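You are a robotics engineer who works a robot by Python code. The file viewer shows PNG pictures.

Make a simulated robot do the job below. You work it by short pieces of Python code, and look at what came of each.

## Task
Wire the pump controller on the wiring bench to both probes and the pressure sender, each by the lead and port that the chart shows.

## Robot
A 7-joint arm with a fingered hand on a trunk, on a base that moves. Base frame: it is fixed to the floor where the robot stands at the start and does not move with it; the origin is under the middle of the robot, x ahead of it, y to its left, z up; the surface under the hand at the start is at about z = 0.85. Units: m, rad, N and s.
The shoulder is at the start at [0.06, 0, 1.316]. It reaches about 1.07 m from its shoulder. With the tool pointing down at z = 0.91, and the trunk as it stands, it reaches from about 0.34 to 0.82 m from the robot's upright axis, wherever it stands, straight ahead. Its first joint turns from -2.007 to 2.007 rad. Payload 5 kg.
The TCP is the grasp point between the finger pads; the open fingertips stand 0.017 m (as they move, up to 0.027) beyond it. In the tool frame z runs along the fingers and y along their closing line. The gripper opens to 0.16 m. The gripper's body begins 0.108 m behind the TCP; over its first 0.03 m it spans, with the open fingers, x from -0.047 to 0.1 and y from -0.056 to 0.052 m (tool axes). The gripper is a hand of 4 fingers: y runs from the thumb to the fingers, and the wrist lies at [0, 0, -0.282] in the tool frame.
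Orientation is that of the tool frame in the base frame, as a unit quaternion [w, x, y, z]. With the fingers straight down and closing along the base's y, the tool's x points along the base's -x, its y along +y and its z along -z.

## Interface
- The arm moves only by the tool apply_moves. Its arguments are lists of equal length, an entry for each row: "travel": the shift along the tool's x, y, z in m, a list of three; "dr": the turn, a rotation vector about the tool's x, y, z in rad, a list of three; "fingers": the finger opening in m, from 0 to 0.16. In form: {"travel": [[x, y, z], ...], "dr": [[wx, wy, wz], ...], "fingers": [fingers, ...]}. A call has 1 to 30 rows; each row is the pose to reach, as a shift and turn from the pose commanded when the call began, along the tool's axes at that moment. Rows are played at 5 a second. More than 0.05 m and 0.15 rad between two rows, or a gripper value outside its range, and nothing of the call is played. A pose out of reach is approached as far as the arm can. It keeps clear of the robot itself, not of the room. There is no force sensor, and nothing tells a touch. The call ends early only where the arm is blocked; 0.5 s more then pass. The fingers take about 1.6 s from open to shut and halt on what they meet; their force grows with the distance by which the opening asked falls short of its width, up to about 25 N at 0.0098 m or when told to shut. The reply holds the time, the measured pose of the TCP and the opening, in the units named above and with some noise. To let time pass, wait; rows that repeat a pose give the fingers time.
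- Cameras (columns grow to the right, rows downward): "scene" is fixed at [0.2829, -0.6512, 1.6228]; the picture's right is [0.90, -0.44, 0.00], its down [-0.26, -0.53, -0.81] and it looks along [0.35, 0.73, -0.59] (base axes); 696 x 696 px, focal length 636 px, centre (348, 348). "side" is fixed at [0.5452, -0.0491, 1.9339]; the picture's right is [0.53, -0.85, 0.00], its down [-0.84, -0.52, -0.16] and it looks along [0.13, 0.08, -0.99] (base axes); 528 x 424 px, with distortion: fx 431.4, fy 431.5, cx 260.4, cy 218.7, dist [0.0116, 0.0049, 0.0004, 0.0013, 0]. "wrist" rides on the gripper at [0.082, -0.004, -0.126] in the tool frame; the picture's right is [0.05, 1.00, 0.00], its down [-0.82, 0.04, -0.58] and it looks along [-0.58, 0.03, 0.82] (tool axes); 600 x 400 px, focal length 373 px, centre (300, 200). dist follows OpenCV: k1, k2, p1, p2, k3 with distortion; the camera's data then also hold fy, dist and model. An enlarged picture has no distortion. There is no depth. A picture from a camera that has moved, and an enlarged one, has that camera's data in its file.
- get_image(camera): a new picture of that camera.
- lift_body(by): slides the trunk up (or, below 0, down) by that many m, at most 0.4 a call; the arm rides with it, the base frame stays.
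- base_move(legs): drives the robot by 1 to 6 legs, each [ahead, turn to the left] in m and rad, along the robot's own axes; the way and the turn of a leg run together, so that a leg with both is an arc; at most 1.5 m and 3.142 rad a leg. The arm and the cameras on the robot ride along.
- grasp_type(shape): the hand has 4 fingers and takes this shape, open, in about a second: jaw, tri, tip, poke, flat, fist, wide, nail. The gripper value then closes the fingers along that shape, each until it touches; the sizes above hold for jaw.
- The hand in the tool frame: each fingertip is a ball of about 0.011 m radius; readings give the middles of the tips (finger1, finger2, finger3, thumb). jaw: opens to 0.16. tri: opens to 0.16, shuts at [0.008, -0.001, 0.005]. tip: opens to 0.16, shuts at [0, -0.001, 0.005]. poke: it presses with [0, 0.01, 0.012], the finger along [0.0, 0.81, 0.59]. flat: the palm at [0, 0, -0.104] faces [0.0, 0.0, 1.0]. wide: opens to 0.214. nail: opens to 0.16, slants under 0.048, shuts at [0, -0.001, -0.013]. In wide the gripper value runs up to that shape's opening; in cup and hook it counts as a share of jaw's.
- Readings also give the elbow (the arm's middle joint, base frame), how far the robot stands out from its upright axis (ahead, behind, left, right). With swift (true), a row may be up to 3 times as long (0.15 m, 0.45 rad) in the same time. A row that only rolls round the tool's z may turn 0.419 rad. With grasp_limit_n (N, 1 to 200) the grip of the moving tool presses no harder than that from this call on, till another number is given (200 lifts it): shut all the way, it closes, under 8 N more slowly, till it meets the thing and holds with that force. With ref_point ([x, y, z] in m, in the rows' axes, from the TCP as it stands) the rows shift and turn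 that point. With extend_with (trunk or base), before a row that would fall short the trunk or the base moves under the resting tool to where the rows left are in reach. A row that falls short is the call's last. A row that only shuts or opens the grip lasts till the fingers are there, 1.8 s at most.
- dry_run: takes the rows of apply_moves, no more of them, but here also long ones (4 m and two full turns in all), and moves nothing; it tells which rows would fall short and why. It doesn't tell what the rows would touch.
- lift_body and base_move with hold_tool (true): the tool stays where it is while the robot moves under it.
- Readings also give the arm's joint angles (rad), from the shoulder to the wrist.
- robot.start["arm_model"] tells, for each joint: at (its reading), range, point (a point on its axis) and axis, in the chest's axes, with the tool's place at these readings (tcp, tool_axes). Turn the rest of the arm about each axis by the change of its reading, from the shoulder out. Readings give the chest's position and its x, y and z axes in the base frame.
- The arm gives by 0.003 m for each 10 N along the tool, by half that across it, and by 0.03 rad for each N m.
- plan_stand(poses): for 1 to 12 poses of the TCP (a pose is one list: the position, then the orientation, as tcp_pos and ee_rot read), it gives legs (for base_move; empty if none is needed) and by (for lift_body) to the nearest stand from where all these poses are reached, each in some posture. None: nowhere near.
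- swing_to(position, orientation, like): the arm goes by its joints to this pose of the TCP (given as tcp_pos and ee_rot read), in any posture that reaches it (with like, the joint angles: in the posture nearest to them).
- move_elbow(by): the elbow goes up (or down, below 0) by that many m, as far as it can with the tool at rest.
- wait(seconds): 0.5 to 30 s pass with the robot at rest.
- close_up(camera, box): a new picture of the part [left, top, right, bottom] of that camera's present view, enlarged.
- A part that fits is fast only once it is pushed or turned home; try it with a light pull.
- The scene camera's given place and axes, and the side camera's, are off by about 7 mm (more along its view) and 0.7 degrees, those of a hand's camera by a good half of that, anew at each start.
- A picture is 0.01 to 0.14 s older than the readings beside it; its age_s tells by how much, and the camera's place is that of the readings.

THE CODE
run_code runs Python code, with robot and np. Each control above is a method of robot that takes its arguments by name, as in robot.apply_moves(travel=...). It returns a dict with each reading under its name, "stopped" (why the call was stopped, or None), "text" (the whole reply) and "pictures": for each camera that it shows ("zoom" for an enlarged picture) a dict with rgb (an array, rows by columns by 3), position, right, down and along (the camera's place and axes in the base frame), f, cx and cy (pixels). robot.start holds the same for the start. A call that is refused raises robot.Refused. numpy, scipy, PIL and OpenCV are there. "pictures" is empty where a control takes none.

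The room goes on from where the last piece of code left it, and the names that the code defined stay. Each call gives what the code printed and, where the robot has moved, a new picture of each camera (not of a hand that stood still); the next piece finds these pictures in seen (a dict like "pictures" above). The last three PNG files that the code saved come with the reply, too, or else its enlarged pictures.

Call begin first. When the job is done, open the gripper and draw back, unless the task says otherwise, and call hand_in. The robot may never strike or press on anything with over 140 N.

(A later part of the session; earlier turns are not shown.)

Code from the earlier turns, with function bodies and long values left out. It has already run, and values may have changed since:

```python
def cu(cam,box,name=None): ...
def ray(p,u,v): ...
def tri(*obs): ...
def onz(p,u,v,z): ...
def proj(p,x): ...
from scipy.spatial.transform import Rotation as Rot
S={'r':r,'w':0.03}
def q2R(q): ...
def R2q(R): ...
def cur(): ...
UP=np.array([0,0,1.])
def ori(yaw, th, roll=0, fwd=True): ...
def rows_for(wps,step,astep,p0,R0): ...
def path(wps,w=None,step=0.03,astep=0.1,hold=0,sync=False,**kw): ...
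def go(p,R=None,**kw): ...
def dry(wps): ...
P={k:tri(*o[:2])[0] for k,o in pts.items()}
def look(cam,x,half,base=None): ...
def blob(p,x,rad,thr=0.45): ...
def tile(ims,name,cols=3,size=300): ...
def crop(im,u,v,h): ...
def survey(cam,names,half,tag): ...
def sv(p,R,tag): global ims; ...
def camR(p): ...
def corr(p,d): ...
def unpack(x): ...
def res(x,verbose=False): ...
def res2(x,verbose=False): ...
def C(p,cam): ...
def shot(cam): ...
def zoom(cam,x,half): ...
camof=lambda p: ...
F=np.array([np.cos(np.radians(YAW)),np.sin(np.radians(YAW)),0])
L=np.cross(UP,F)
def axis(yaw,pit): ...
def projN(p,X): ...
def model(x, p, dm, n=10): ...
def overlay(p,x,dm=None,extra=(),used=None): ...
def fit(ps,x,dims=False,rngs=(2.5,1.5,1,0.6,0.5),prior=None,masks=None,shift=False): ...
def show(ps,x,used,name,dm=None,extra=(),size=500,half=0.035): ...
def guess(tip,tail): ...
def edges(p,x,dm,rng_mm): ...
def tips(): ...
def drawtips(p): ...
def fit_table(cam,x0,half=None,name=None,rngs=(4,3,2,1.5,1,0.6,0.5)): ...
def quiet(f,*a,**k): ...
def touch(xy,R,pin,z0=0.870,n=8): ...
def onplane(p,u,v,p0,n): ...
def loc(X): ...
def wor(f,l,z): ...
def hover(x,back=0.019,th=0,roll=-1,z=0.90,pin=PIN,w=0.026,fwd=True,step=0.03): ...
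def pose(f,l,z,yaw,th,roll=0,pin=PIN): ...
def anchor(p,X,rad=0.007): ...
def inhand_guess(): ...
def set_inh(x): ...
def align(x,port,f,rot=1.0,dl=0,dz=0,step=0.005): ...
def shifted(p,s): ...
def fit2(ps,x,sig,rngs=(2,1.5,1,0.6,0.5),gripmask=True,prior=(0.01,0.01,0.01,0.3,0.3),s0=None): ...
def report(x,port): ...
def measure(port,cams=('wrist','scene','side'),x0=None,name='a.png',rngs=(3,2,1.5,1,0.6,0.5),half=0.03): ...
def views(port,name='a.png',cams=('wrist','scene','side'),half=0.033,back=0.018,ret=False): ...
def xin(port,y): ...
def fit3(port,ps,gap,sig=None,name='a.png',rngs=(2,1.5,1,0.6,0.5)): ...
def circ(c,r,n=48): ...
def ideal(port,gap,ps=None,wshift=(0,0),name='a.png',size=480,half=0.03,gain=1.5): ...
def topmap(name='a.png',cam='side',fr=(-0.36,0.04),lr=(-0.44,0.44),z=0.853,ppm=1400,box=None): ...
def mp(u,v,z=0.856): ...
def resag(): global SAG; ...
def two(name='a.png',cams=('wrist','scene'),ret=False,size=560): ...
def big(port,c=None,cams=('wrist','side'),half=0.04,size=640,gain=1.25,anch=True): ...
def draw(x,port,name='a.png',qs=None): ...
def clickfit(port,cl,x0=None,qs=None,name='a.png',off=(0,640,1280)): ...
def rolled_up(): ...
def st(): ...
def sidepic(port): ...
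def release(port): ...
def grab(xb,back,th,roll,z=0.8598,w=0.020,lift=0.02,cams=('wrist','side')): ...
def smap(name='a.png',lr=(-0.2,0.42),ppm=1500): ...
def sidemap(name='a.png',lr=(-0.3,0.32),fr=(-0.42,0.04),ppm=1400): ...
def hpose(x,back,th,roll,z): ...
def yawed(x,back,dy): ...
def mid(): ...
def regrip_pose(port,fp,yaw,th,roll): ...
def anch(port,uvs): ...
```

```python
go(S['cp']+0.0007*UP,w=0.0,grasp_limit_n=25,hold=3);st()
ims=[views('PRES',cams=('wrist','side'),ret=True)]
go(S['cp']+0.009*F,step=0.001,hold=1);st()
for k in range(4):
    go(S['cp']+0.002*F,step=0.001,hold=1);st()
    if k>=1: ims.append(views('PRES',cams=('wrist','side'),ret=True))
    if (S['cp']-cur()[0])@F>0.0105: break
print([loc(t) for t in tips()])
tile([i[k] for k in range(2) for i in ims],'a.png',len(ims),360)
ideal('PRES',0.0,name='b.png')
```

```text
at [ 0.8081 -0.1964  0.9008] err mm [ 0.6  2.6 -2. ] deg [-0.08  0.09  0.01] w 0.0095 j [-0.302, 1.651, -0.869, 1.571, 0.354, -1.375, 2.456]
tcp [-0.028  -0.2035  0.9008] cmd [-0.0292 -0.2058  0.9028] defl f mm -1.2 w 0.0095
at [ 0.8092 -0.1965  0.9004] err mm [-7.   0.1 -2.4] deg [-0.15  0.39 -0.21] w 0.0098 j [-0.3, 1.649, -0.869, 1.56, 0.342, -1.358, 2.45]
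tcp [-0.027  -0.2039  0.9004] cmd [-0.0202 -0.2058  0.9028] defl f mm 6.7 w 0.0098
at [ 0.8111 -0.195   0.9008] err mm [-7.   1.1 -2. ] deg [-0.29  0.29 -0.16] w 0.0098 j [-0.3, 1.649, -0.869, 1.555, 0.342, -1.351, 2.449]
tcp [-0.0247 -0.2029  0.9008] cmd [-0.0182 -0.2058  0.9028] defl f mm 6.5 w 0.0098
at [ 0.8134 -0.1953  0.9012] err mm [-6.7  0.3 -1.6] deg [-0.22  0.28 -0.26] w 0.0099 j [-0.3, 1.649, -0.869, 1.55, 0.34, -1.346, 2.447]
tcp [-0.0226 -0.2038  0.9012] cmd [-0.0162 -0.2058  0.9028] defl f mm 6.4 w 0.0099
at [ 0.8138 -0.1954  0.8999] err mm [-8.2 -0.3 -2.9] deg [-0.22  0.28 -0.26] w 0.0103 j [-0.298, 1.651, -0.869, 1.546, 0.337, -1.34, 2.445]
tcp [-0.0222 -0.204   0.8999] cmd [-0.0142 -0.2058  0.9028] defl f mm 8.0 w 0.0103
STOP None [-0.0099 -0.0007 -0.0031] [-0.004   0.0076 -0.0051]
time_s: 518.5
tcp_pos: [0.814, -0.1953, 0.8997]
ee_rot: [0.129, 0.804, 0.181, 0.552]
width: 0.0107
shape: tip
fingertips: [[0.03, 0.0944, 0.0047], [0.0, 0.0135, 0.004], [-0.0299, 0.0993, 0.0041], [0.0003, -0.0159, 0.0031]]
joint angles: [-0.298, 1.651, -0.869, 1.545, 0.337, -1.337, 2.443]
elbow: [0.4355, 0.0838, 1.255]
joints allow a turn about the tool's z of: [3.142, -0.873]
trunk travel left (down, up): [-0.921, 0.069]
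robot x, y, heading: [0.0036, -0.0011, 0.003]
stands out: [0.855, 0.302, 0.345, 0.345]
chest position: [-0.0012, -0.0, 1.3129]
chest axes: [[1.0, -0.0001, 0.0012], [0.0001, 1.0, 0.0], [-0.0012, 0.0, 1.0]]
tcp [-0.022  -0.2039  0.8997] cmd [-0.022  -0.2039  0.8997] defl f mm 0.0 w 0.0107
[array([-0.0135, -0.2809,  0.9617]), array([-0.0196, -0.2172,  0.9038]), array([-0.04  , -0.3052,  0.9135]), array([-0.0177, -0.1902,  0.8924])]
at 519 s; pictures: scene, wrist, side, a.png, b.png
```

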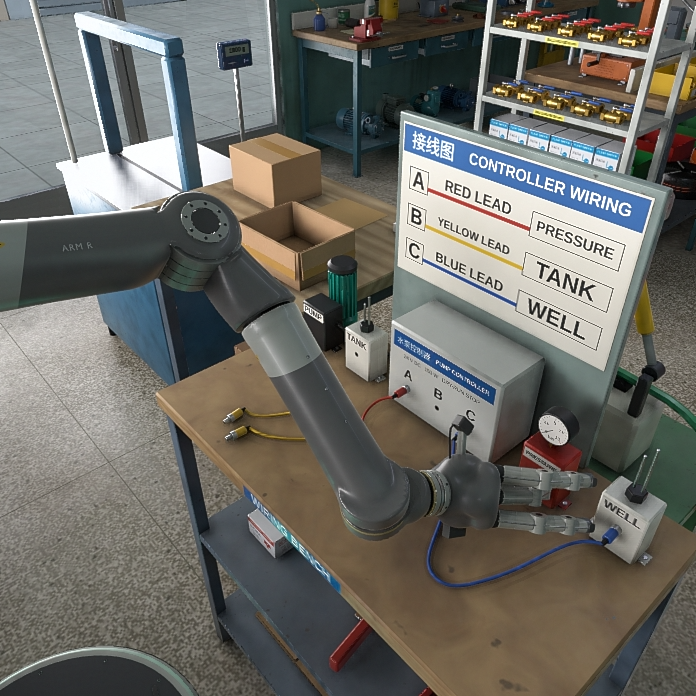

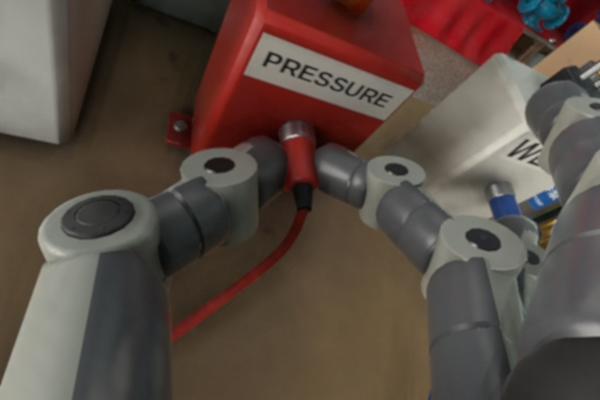

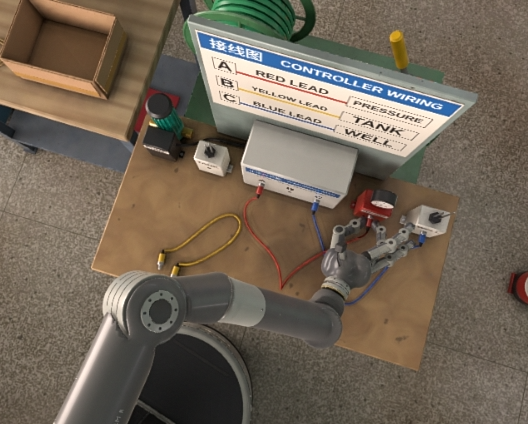

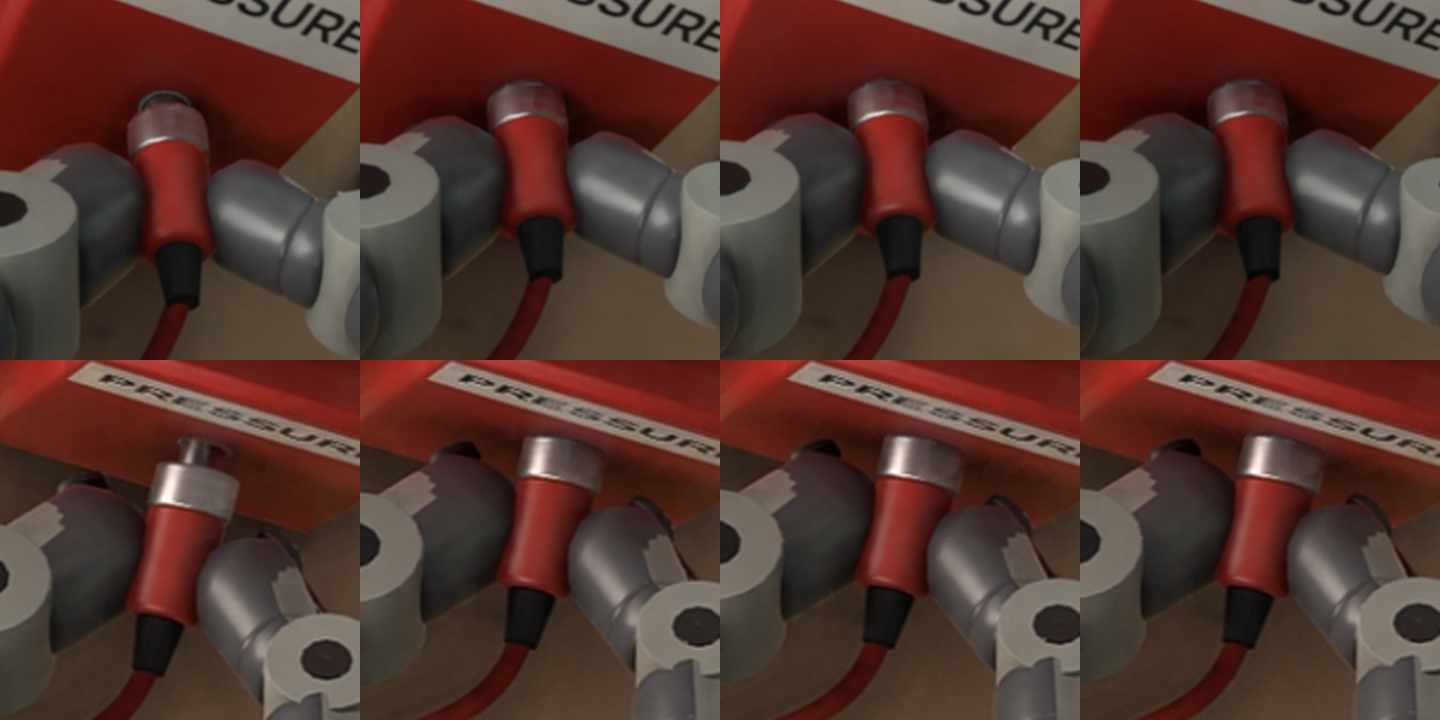

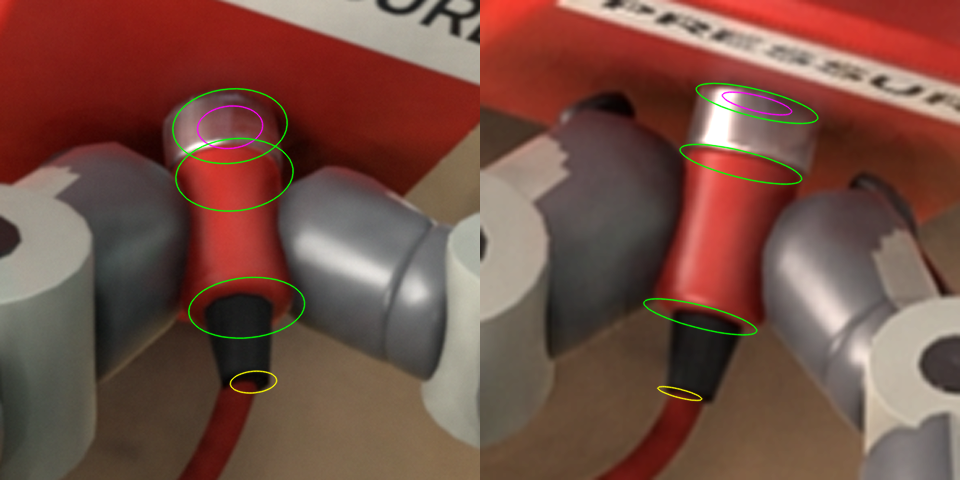

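```python
p,R=cur();S['cp']=p-np.array([-0.0099,-0.0007,-0.0031]);S['cR']=Rot.from_rotvec(-np.array([-0.004,0.0076,-0.0051])).as_matrix()@R
print(loc(S['cp']))
go(S['cp']-0.002*F+0.0011*L+0.0004*UP,step=0.001,hold=2);st()
views('PRES',cams=('wrist','side'),ret=True);ideal('PRES',0.0,name='b.png')
go(S['cp']-0.0095*F,step=0.0015,hold=2);st()
go(S['cp']+0.0022*F,step=0.001,hold=1);st()
go(S['cp'],w=0.024,hold=2)
path([(S['cp']+0.025*rolled_up()-0.006*F,S['cR']),(S['cp']+0.08*UP-0.10*F,S['cR'])],step=0.01,hold=1)
path([pose(-0.22,-0.24,1.03,15,55,0)],step=0.03,hold=1)
views('PRES',cams=('scene','side'),ret=True);ideal('PRES',0.0,name='a.png');sidemap('c.png',lr=(-0.2,0.42))
```

```text
[-0.0123 -0.2058  0.9028]
at [ 0.8138 -0.1951  0.9   ] err mm [-7.9 -1.  -3.2] deg [-0.05  0.35 -0.31] w 0.0106 j [-0.305, 1.653, -0.876, 1.552, 0.34, -1.339, 2.454]
tcp [-0.0221 -0.2037  0.9   ] cmd [-0.0143 -0.2047  0.9032] defl f mm 7.9 w 0.0106
at [ 0.8129 -0.1945  0.9014] err mm [ 0.4  2.  -1.8] deg [-0.06  0.13 -0.25] w 0.01 j [-0.302, 1.648, -0.869, 1.559, 0.347, -1.354, 2.45]
tcp [-0.0229 -0.2029  0.9014] cmd [-0.0238 -0.2047  0.9032] defl f mm -0.9 w 0.01
at [ 0.8131 -0.1945  0.9014] err mm [-1.5  1.4 -1.8] deg [-0.14  0.17 -0.33] w 0.01 j [-0.302, 1.648, -0.869, 1.557, 0.344, -1.351, 2.449]
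tcp [-0.0227 -0.2029  0.9014] cmd [-0.0216 -0.2047  0.9032] defl f mm 1.1 w 0.01
at [ 0.8121 -0.1942  0.9009] err mm [-2.5  1.7 -2.3] deg [-0.01  0.07 -0.08] w 0.0263 j [-0.302, 1.646, -0.869, 1.555, 0.342, -1.353, 2.45]
at [ 0.718  -0.2189  0.9822] err mm [-0.   2.9 -1. ] deg [-0.01  0.07 -0.08] w 0.0243 j [-0.302, 1.463, -0.883, 1.936, 0.342, -1.681, 2.538]
at [ 0.6292 -0.2836  1.0326] err mm [-0.1  1.6 -1.4] deg [0.35 0.16 0.22] w 0.0243 j [0.049, 1.141, -0.894, 1.946, -0.447, -1.721, 2.834]
at 529 s; pictures: scene, wrist, side, b.png, a.png, c.png
```

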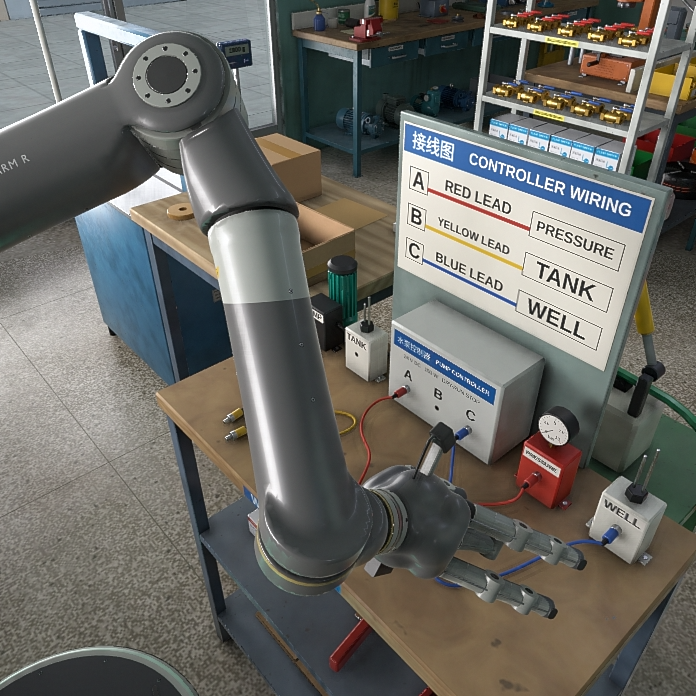

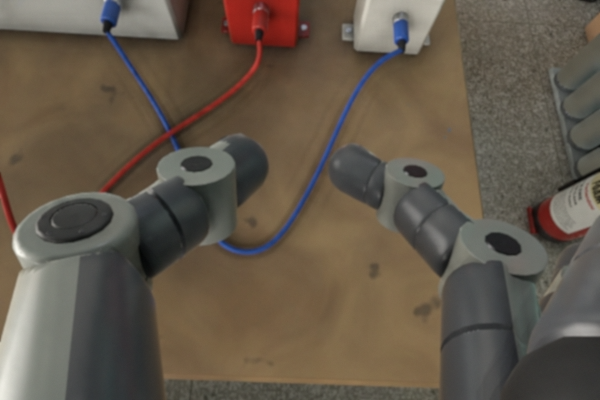

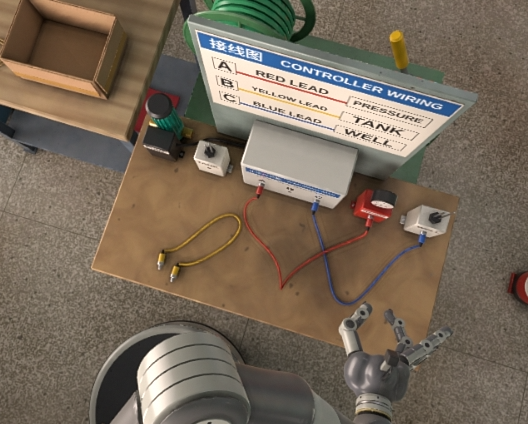

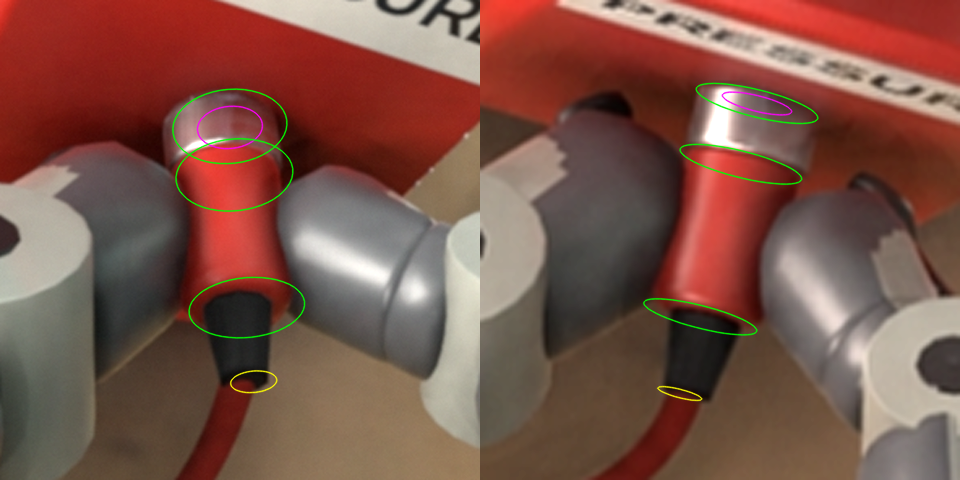

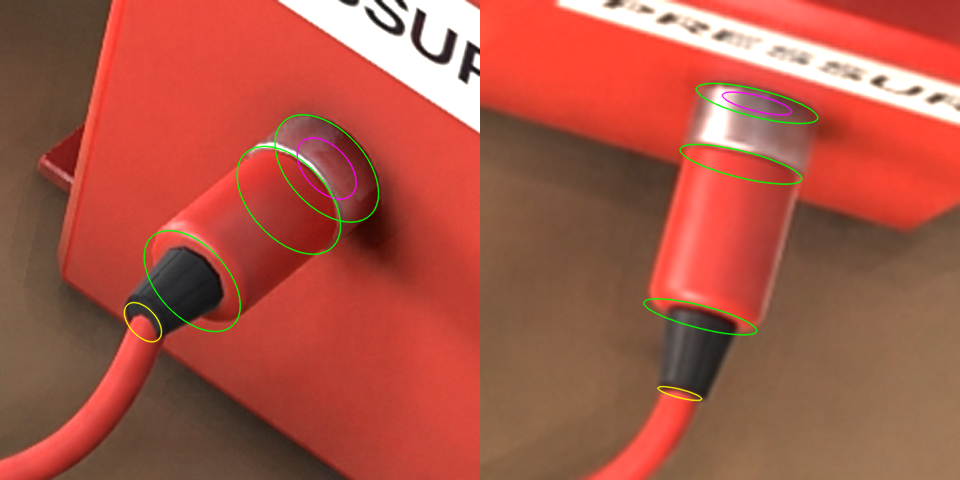

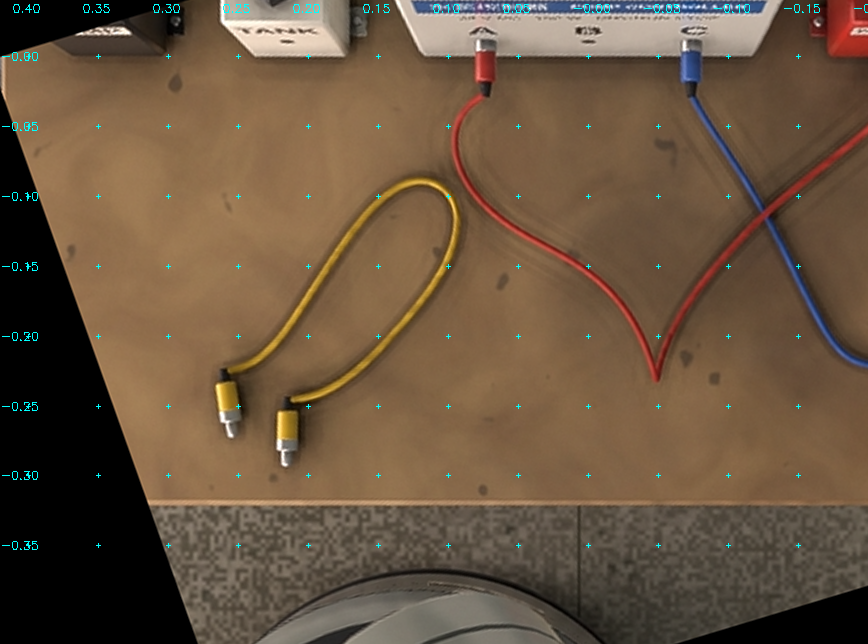

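```python
def dry1(wps):
    p0,R0=S['cp'],S['cR']
    r=robot.dry_run(travel=[(R0.T@(np.array(p)-p0)).tolist() for p,R in wps],dr=[Rot.from_matrix(R0.T@R).as_rotvec().tolist() for p,R in wps],fingers=[S['w']]*len(wps))
    return r['text'].split('\n')[0][:150]
for l in (0.04,0.10,0.16,0.22):
    for yaw in (-5,-25,-45,-70):
        print(l,yaw,dry1([pose(-0.27,l,0.96,yaw,0,-1),pose(-0.27,l,0.93,yaw,65,-1.5),pose(-0.27,l,0.86,yaw,65,-1.5)]))
print('TANK',dry1([pose(-0.15,0.1,0.96,15,65,10),pose(-0.055,0.206,0.905,15,65,20),pose(-0.02,0.206,0.90,10,73,18)]))
```

```text
0.04 -5 every row is in reach
0.04 -25 every row is in reach
0.04 -45 every row is in reach
0.04 -70 would fall short: row 3 (row 3: the arm would meet the robot's body; short by 0.068 m and 0.0 rad; another posture of the arm reaches the last pose; w
0.1 -5 would fall short: row 2 (row 2: joint 4 at its end (1 is at the shoulder); short by 0.011 m and 0.419 rad; another posture of the arm reaches the last
0.1 -25 every row is in reach
0.1 -45 every row is in reach
0.1 -70 would fall short: row 3 (row 3: the arm would meet the robot's body; short by 0.068 m and 0.017 rad; another posture of the arm reaches the last pose;
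0.16 -5 every row is in reach
0.16 -25 every row is in reach
0.16 -45 would fall short: row 2, 3 (row 2: the arm would meet the robot's body; short by 0.003 m and 0.105 rad; another posture of the arm reaches the last po
0.16 -70 would fall short: row 3 (row 3: the arm would meet the robot's body; short by 0.069 m and 0.017 rad; another posture of the arm reaches the last pose;
0.22 -5 every row is in reach
0.22 -25 every row is in reach
0.22 -45 would fall short: row 2, 3 (row 2: the arm would meet the robot's body; short by 0.006 m and 0.227 rad; another posture of the arm reaches the last po
0.22 -70 would fall short: row 3 (row 3: the arm would meet the robot's body; short by 0.071 m and 0.017 rad; another posture of the arm reaches the last pose;
TANK every row is in reach
at 529 s; pictures: scene, wrist, side
```

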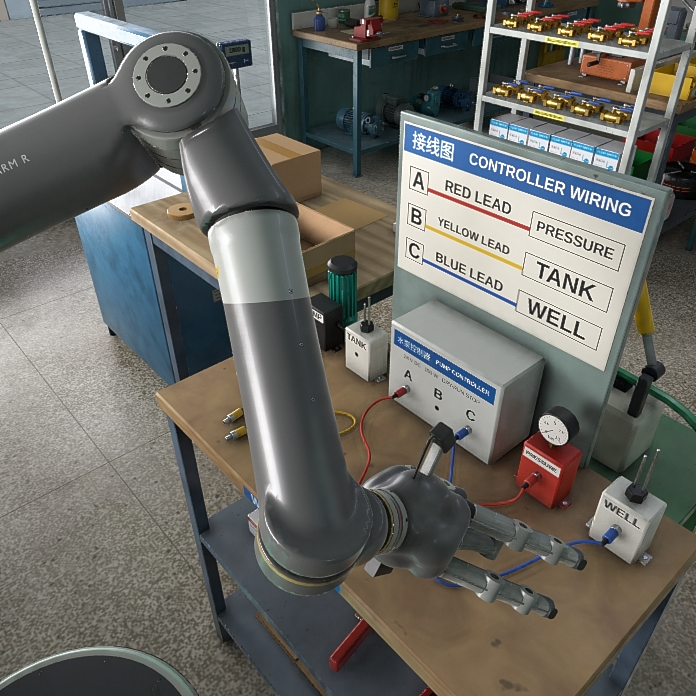

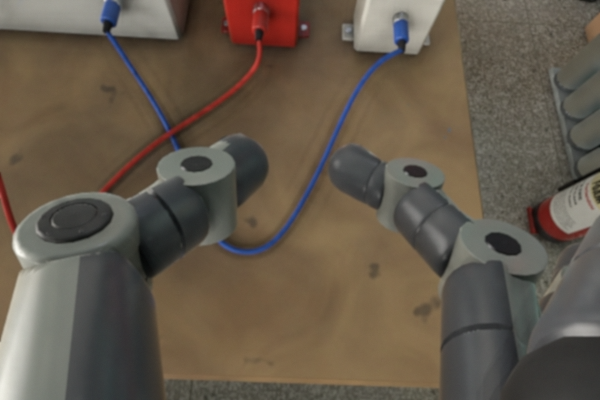

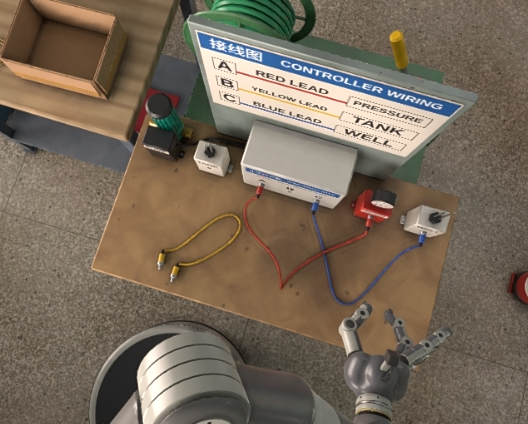

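```python
y2=guess(mp(286,467),mp(289,398));y1=guess(mp(232,438),mp(225,370))
y2,_=fit_table('side',y2);y1,_=fit_table('side',y1);print(loc(y2[:3]),loc(y1[:3]))
def rev(x,back):
    t=x[:3]-back*axis(x[3],0);y=x[3]+np.pi;y=(y+np.pi)%(2*np.pi)-np.pi;return np.r_[t+back*axis(y,0),y,0]
xr=rev(y2,0.016);print(np.degrees(xr[3]))
wps=[pose(-0.24,-0.05,1.03,15,20,0),hpose(xr,0.016,0,-1,0.99),hpose(xr,0.016,0,-1,0.895)]
dry(wps)
path(wps,w=0.02,step=0.035,astep=0.12,hold=2)
y2,_=fit_table('wrist',y2,name='a.png',half=130);resag();print(loc(y2[:3]))
```

```text
side [0.4554 0.142  0.856 ] -167.4 used 0.75
side [0.4649 0.186  0.856 ] -158.0 used 0.73
[-0.281   0.2147  0.856 ] [-0.2605  0.2547  0.856 ]
12.571695855796724
every row is in reach
fingertips at the last pose, as now bent (base frame): [[0.527, 0.028, 0.913], [0.475, 0.123, 0.894], [0.468, 0.016, 0.913], [0.465, 0.168, 0.896]]
at [0.4726 0.1431 0.8995] err mm [ 0.7  0.5 -1.4] deg [0.01 0.24 0.06] w 0.0186 j [0.138, 0.899, 0.508, 2.101, -1.204, 0.492, 2.459]
wrist [0.4555 0.1431 0.856 ] -166.8 used 0.64
sag [ 0.1  0.3 -2.4]
[-0.2807  0.2157  0.856 ]
at 537 s; pictures: scene, wrist, side, a.png
```

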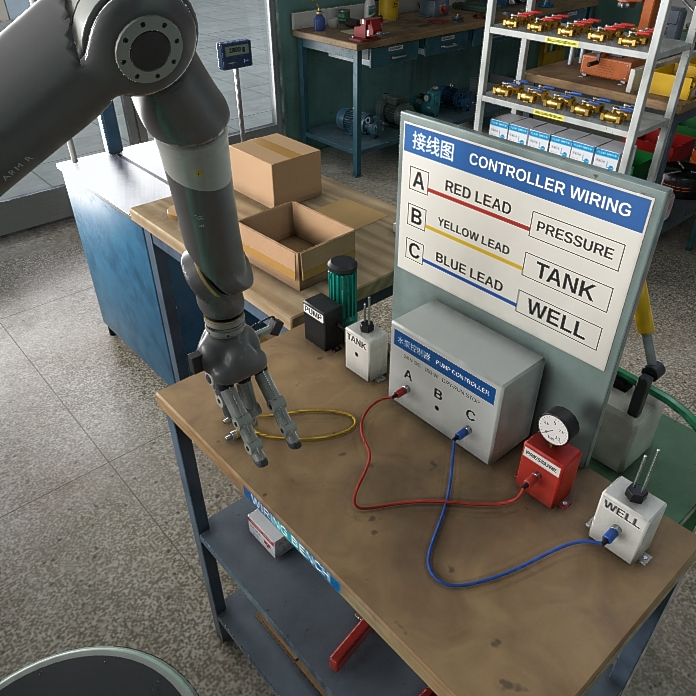

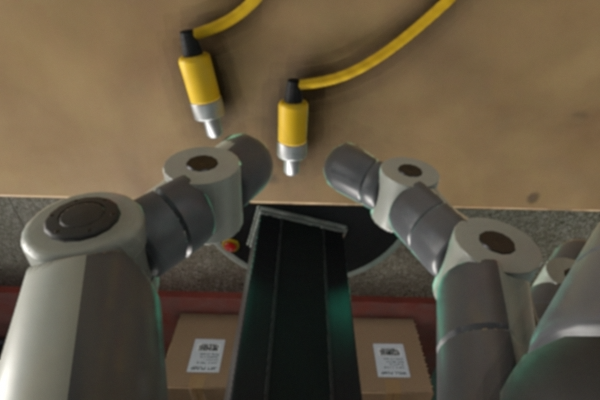

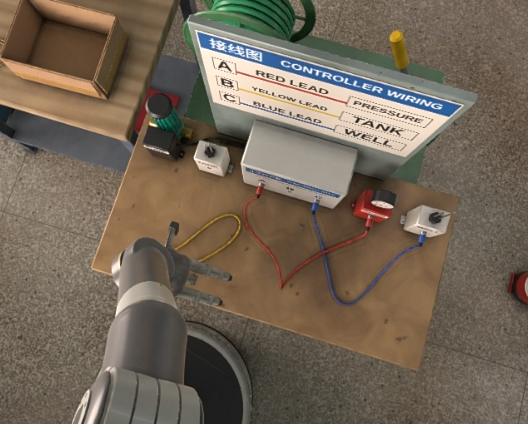

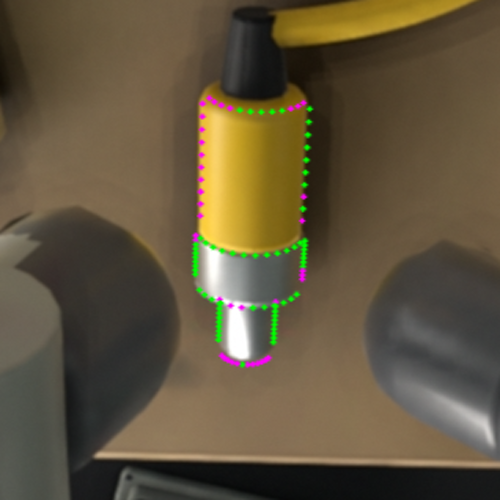

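```python
xr=rev(y2,0.014);xr[:3]-=0.001*L
grab(xr,0.014,0,-1,z=0.861,w=0.018,cams=('wrist','scene'));print(S['r']['width'])
```

```text
at [0.4682 0.1458 0.8768] err mm [-1.4  1.8 -1.1] deg [ 0.01  0.23 -0.03] w 0.0174 j [0.098, 0.949, 0.463, 2.084, -1.26, 0.45, 2.529]
at [0.4694 0.1451 0.8681] err mm [-0.2  1.1  1.2] deg [0.04 0.   0.08] w 0.0177 j [0.082, 0.963, 0.445, 2.075, -1.271, 0.435, 2.548]
[0.8816 0.862  0.8787 0.8649]
at [0.467  0.1457 0.8682] err mm [-2.6  1.7  1.3] deg [0.15 0.02 0.08] w 0.0117 j [0.082, 0.965, 0.445, 2.073, -1.271, 0.431, 2.55]
[[0.0301, 0.1199, -0.0095], [-0.0011, 0.0138, 0.005], [-0.0305, 0.1159, -0.0064], [-0.0003, -0.0172, 0.0029]] [0.8753 0.8629 0.8723 0.8656]
at [0.4683 0.146  0.886 ] err mm [-1.3  2.  -0.9] deg [0.02 0.12 0.08] w 0.0094 j [0.108, 0.925, 0.478, 2.094, -1.234, 0.464, 2.501]
[[0.0299, 0.1088, -0.0034], [-0.0002, 0.0138, 0.0065], [-0.0307, 0.1116, -0.0038], [0.0005, -0.0174, 0.0039]]
0.0094
at 542 s; pictures: scene, wrist, side, a.png
```

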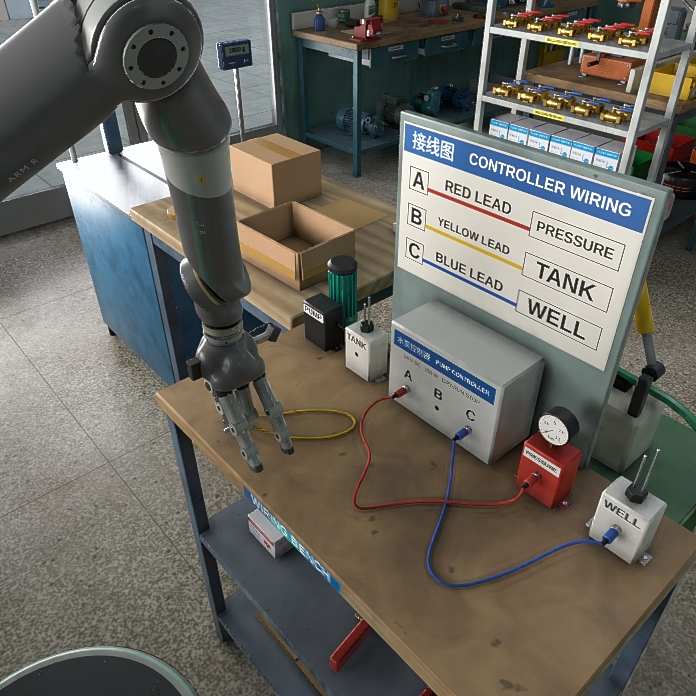

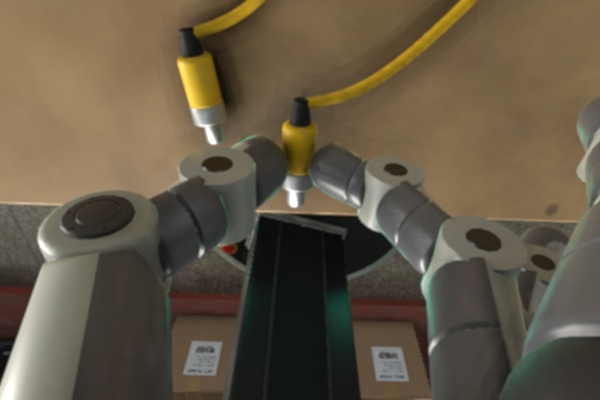

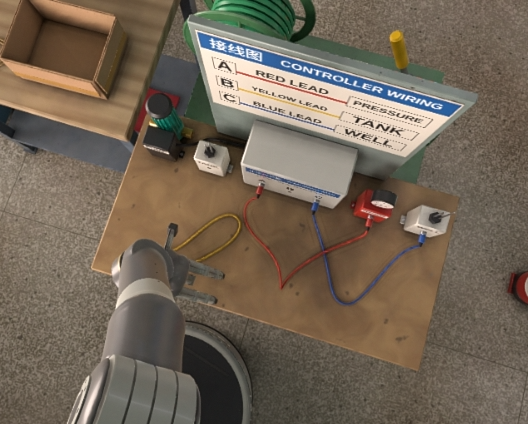

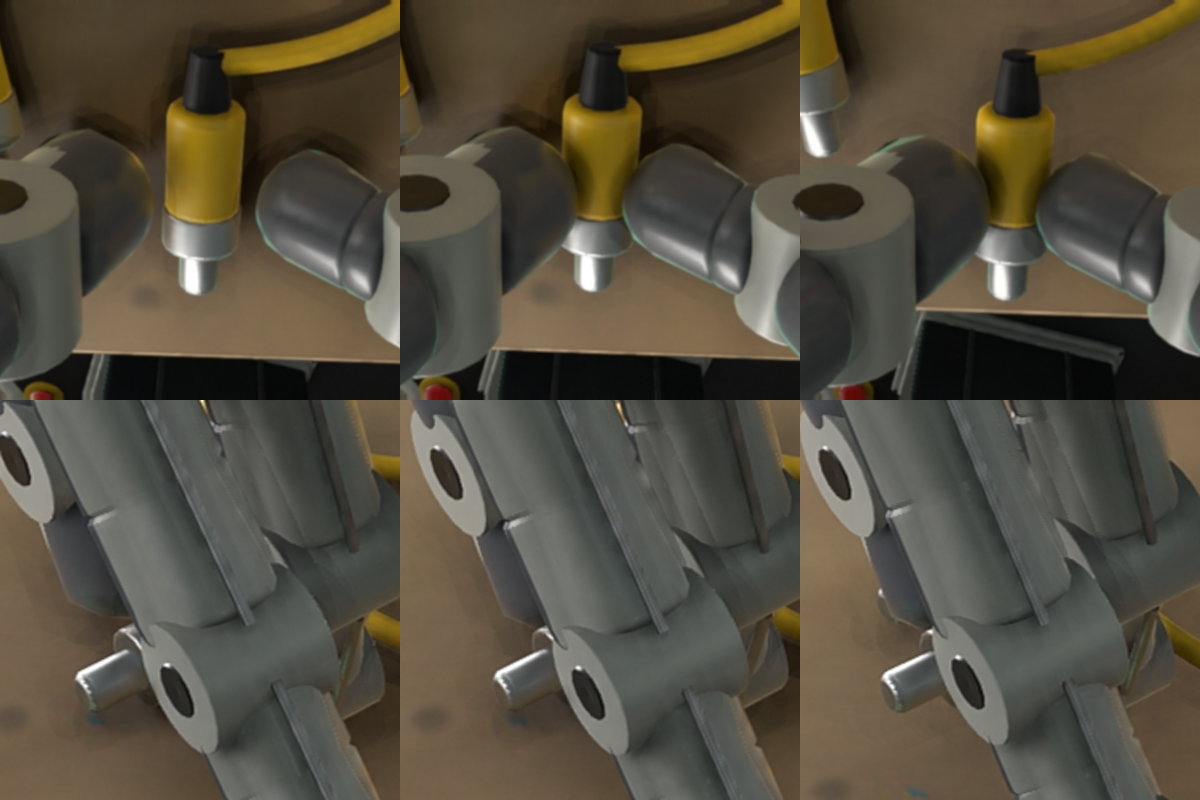

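```python
def smap2(name='a.png',lr=(-0.12,0.46),ppm=1500): topmap(name,cam='scene',lr=lr,ppm=ppm,box=[130,250,430,550])
path([pose(-0.255,0.15,0.89,13,0,-1)],step=0.012,hold=1);smap2('a.png')
path([pose(-0.20,0.14,0.895,13,0,-1)],step=0.012,hold=1);smap2('b.png');print(S['r']['width'])
```

```text
at [0.495  0.0869 0.895 ] err mm [-2.5  2.  -0.9] deg [0.03 0.12 0.33] w 0.0094 j [0.271, 0.923, 0.506, 2.066, -1.192, 0.506, 2.285]
at [0.5519 0.0903 0.8992] err mm [-1.3  0.8 -1.7] deg [-0.    0.34  0.44] w 0.0094 j [0.304, 0.99, 0.571, 1.897, -1.126, 0.653, 2.089]
0.0094
at 546 s; pictures: scene, wrist, side, a.png, b.png
```

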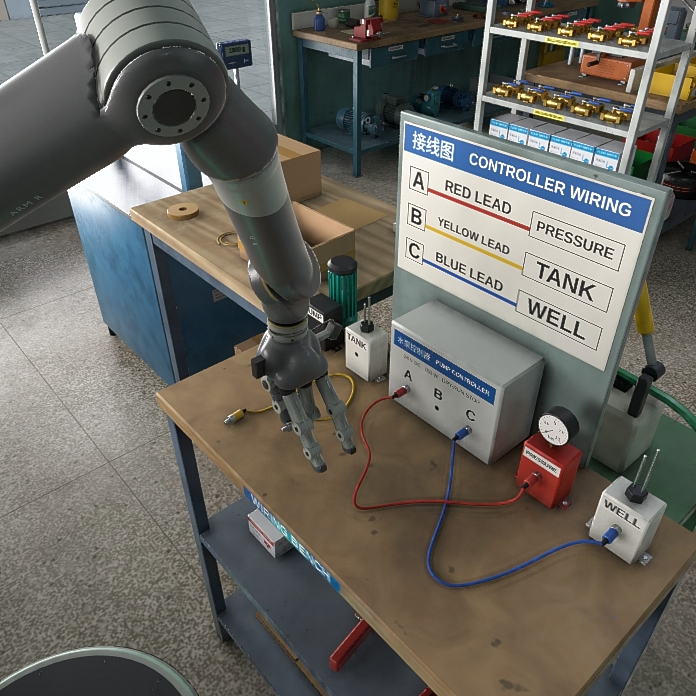

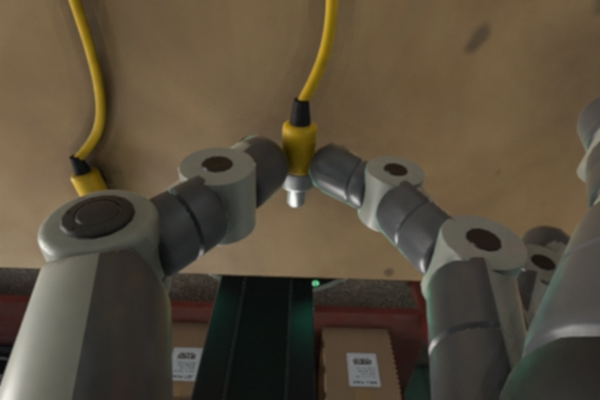

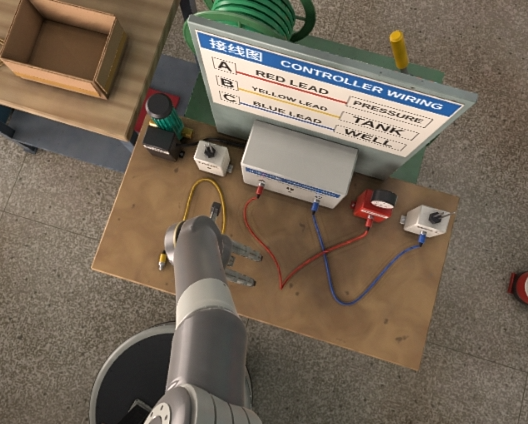

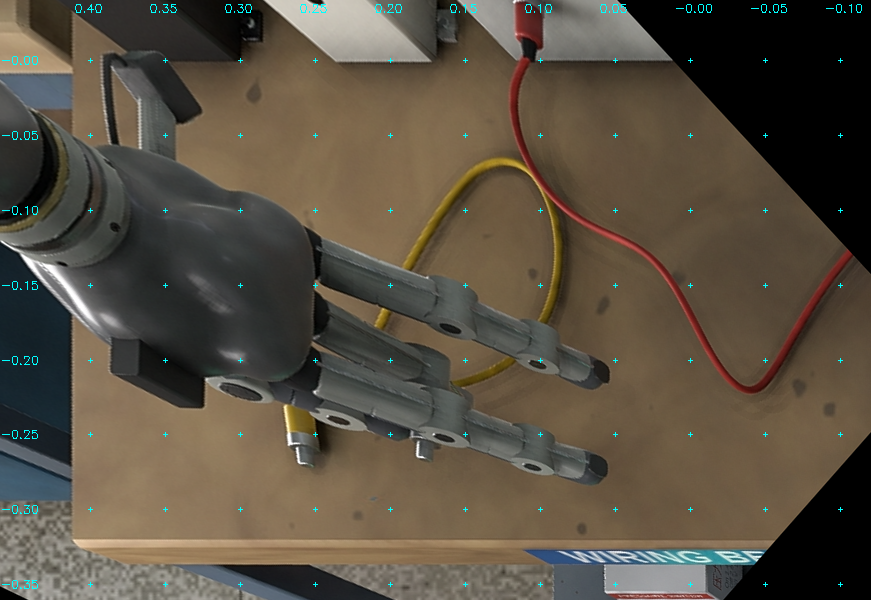

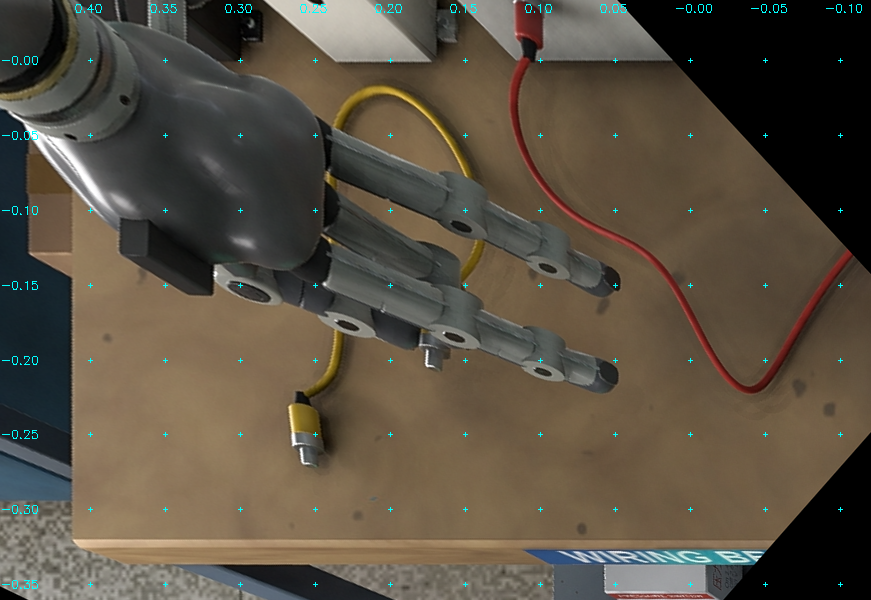

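```python
path([pose(-0.165,0.16,0.895,18,0,-1),pose(-0.14,0.20,0.89,28,0,-1)],step=0.01,hold=1);smap2('a.png');sidemap('b.png',lr=(-0.1,0.48));print(S['r']['width'],[loc(t) for t in tips()])
```

```text
at [0.5937 0.1653 0.8931] err mm [-2.2  2.2 -2.8] deg [-0.02  0.33  0.24] w 0.0094 j [0.187, 1.107, 0.635, 1.684, -1.152, 0.806, 1.819]
0.0094 [array([-0.0874,  0.1023,  0.8942]), array([-0.1386,  0.188 ,  0.8863]), array([-0.1458,  0.0857,  0.8948]), array([-0.145 ,  0.2185,  0.8895])]
at 548 s; pictures: scene, wrist, side, a.png, b.png
```

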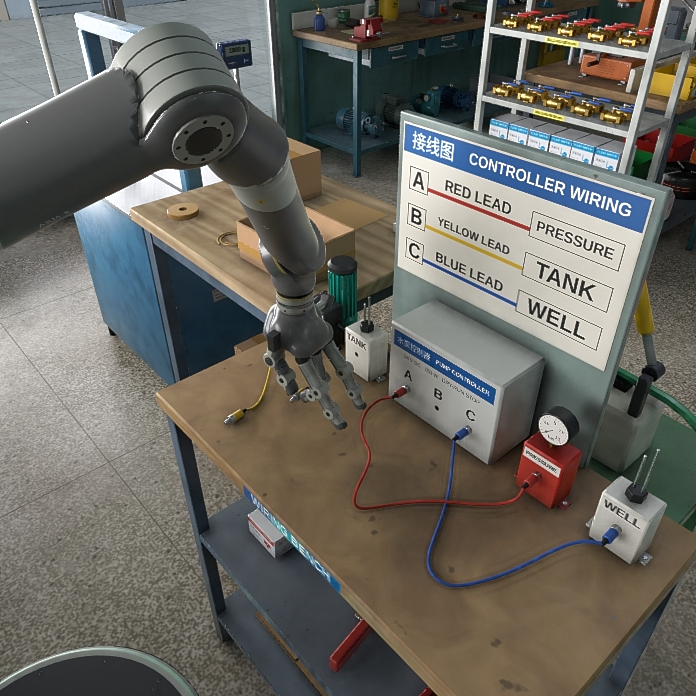

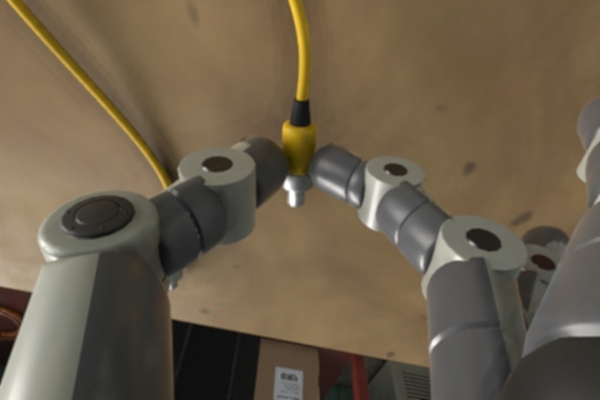

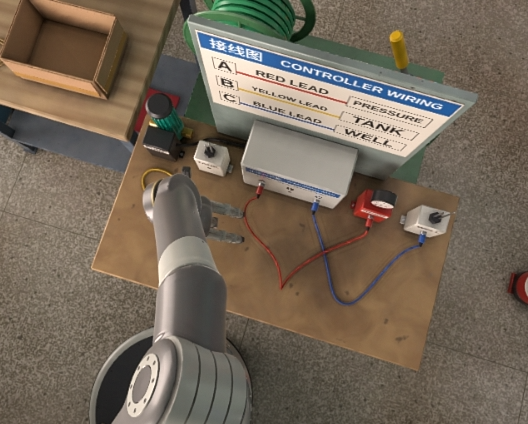

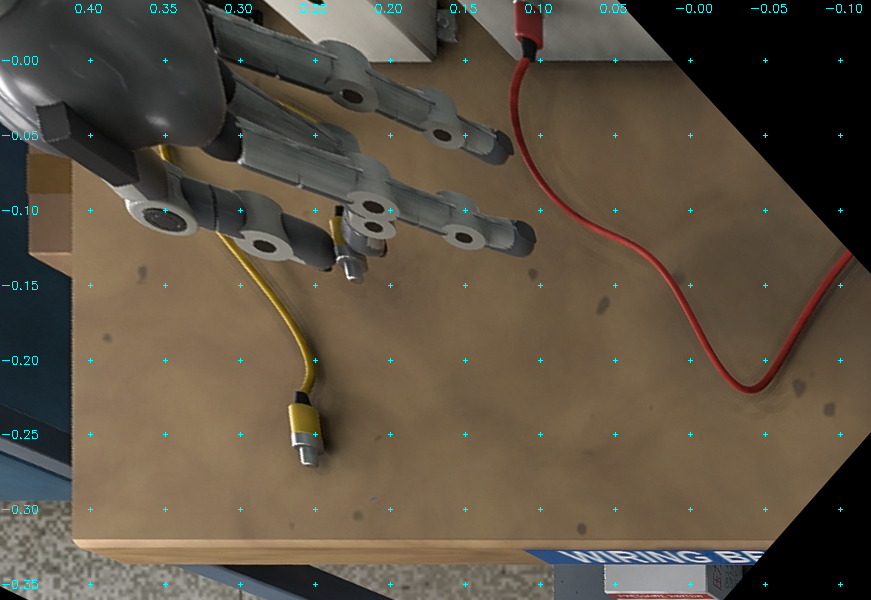

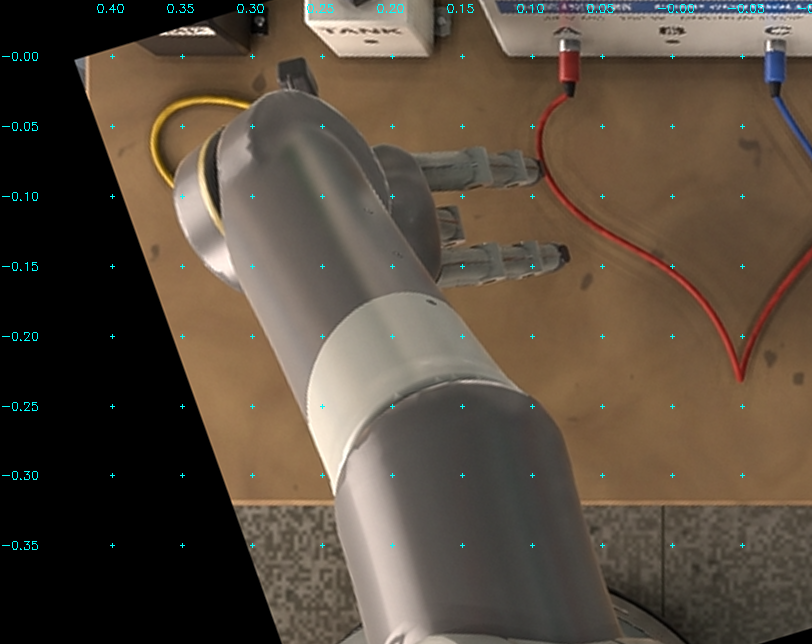

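```python
path([pose(-0.14,0.225,0.885,40,0,-1),pose(-0.14,0.225,0.864,40,0,-1)],step=0.006,astep=0.05,hold=1);print(tips()[:,2])
go(S['cp'],w=0.013,hold=2);go(S['cp'],w=0.02,hold=2)
go(S['cp']+[0,0,0.04],step=0.006,hold=1)
xr=rev(y1,0.016);print(np.degrees(xr[3]))
path([hpose(xr,0.016,0,-1,0.905)],step=0.025,hold=2)
y1,_=fit_table('wrist',y1,name='a.png',half=130);resag();print(loc(y1[:3]));smap2('b.png')
```

```text
at [0.5894 0.1891 0.868 ] err mm [-0.2  1.7 -1.9] deg [-0.1   0.21 -0.23] w 0.0095 j [0.133, 1.164, 0.625, 1.648, -1.185, 0.796, 1.679]
[0.8693 0.8612 0.8699 0.8644]
at [0.5894 0.189  0.868 ] err mm [-0.2  1.6 -1.9] deg [ 0.01  0.25 -0.23] w 0.0119 j [0.131, 1.164, 0.623, 1.648, -1.187, 0.794, 1.681]
at [0.5894 0.189  0.8679] err mm [-0.2  1.6 -2. ] deg [ 0.01  0.25 -0.23] w 0.0205 j [0.133, 1.164, 0.623, 1.648, -1.187, 0.794, 1.681]
at [0.5887 0.1894 0.9082] err mm [-0.9  2.  -1.7] deg [ 0.01  0.25 -0.23] w 0.0219 j [0.166, 1.093, 0.672, 1.686, -1.168, 0.852, 1.646]
21.97853462445457
at [0.4794 0.1929 0.9115] err mm [-0.6  2.3  0.6] deg [0.27 0.09 0.17] w 0.0219 j [0.106, 0.93, 0.597, 2.037, -1.215, 0.599, 2.313]
wrist [0.4646 0.1824 0.856 ] -154.9 used 0.77
sag [-3.7  0.9  0.8]
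[-0.2617  0.2514  0.856 ]
at 556 s; pictures: scene, wrist, side, a.png, b.png
```

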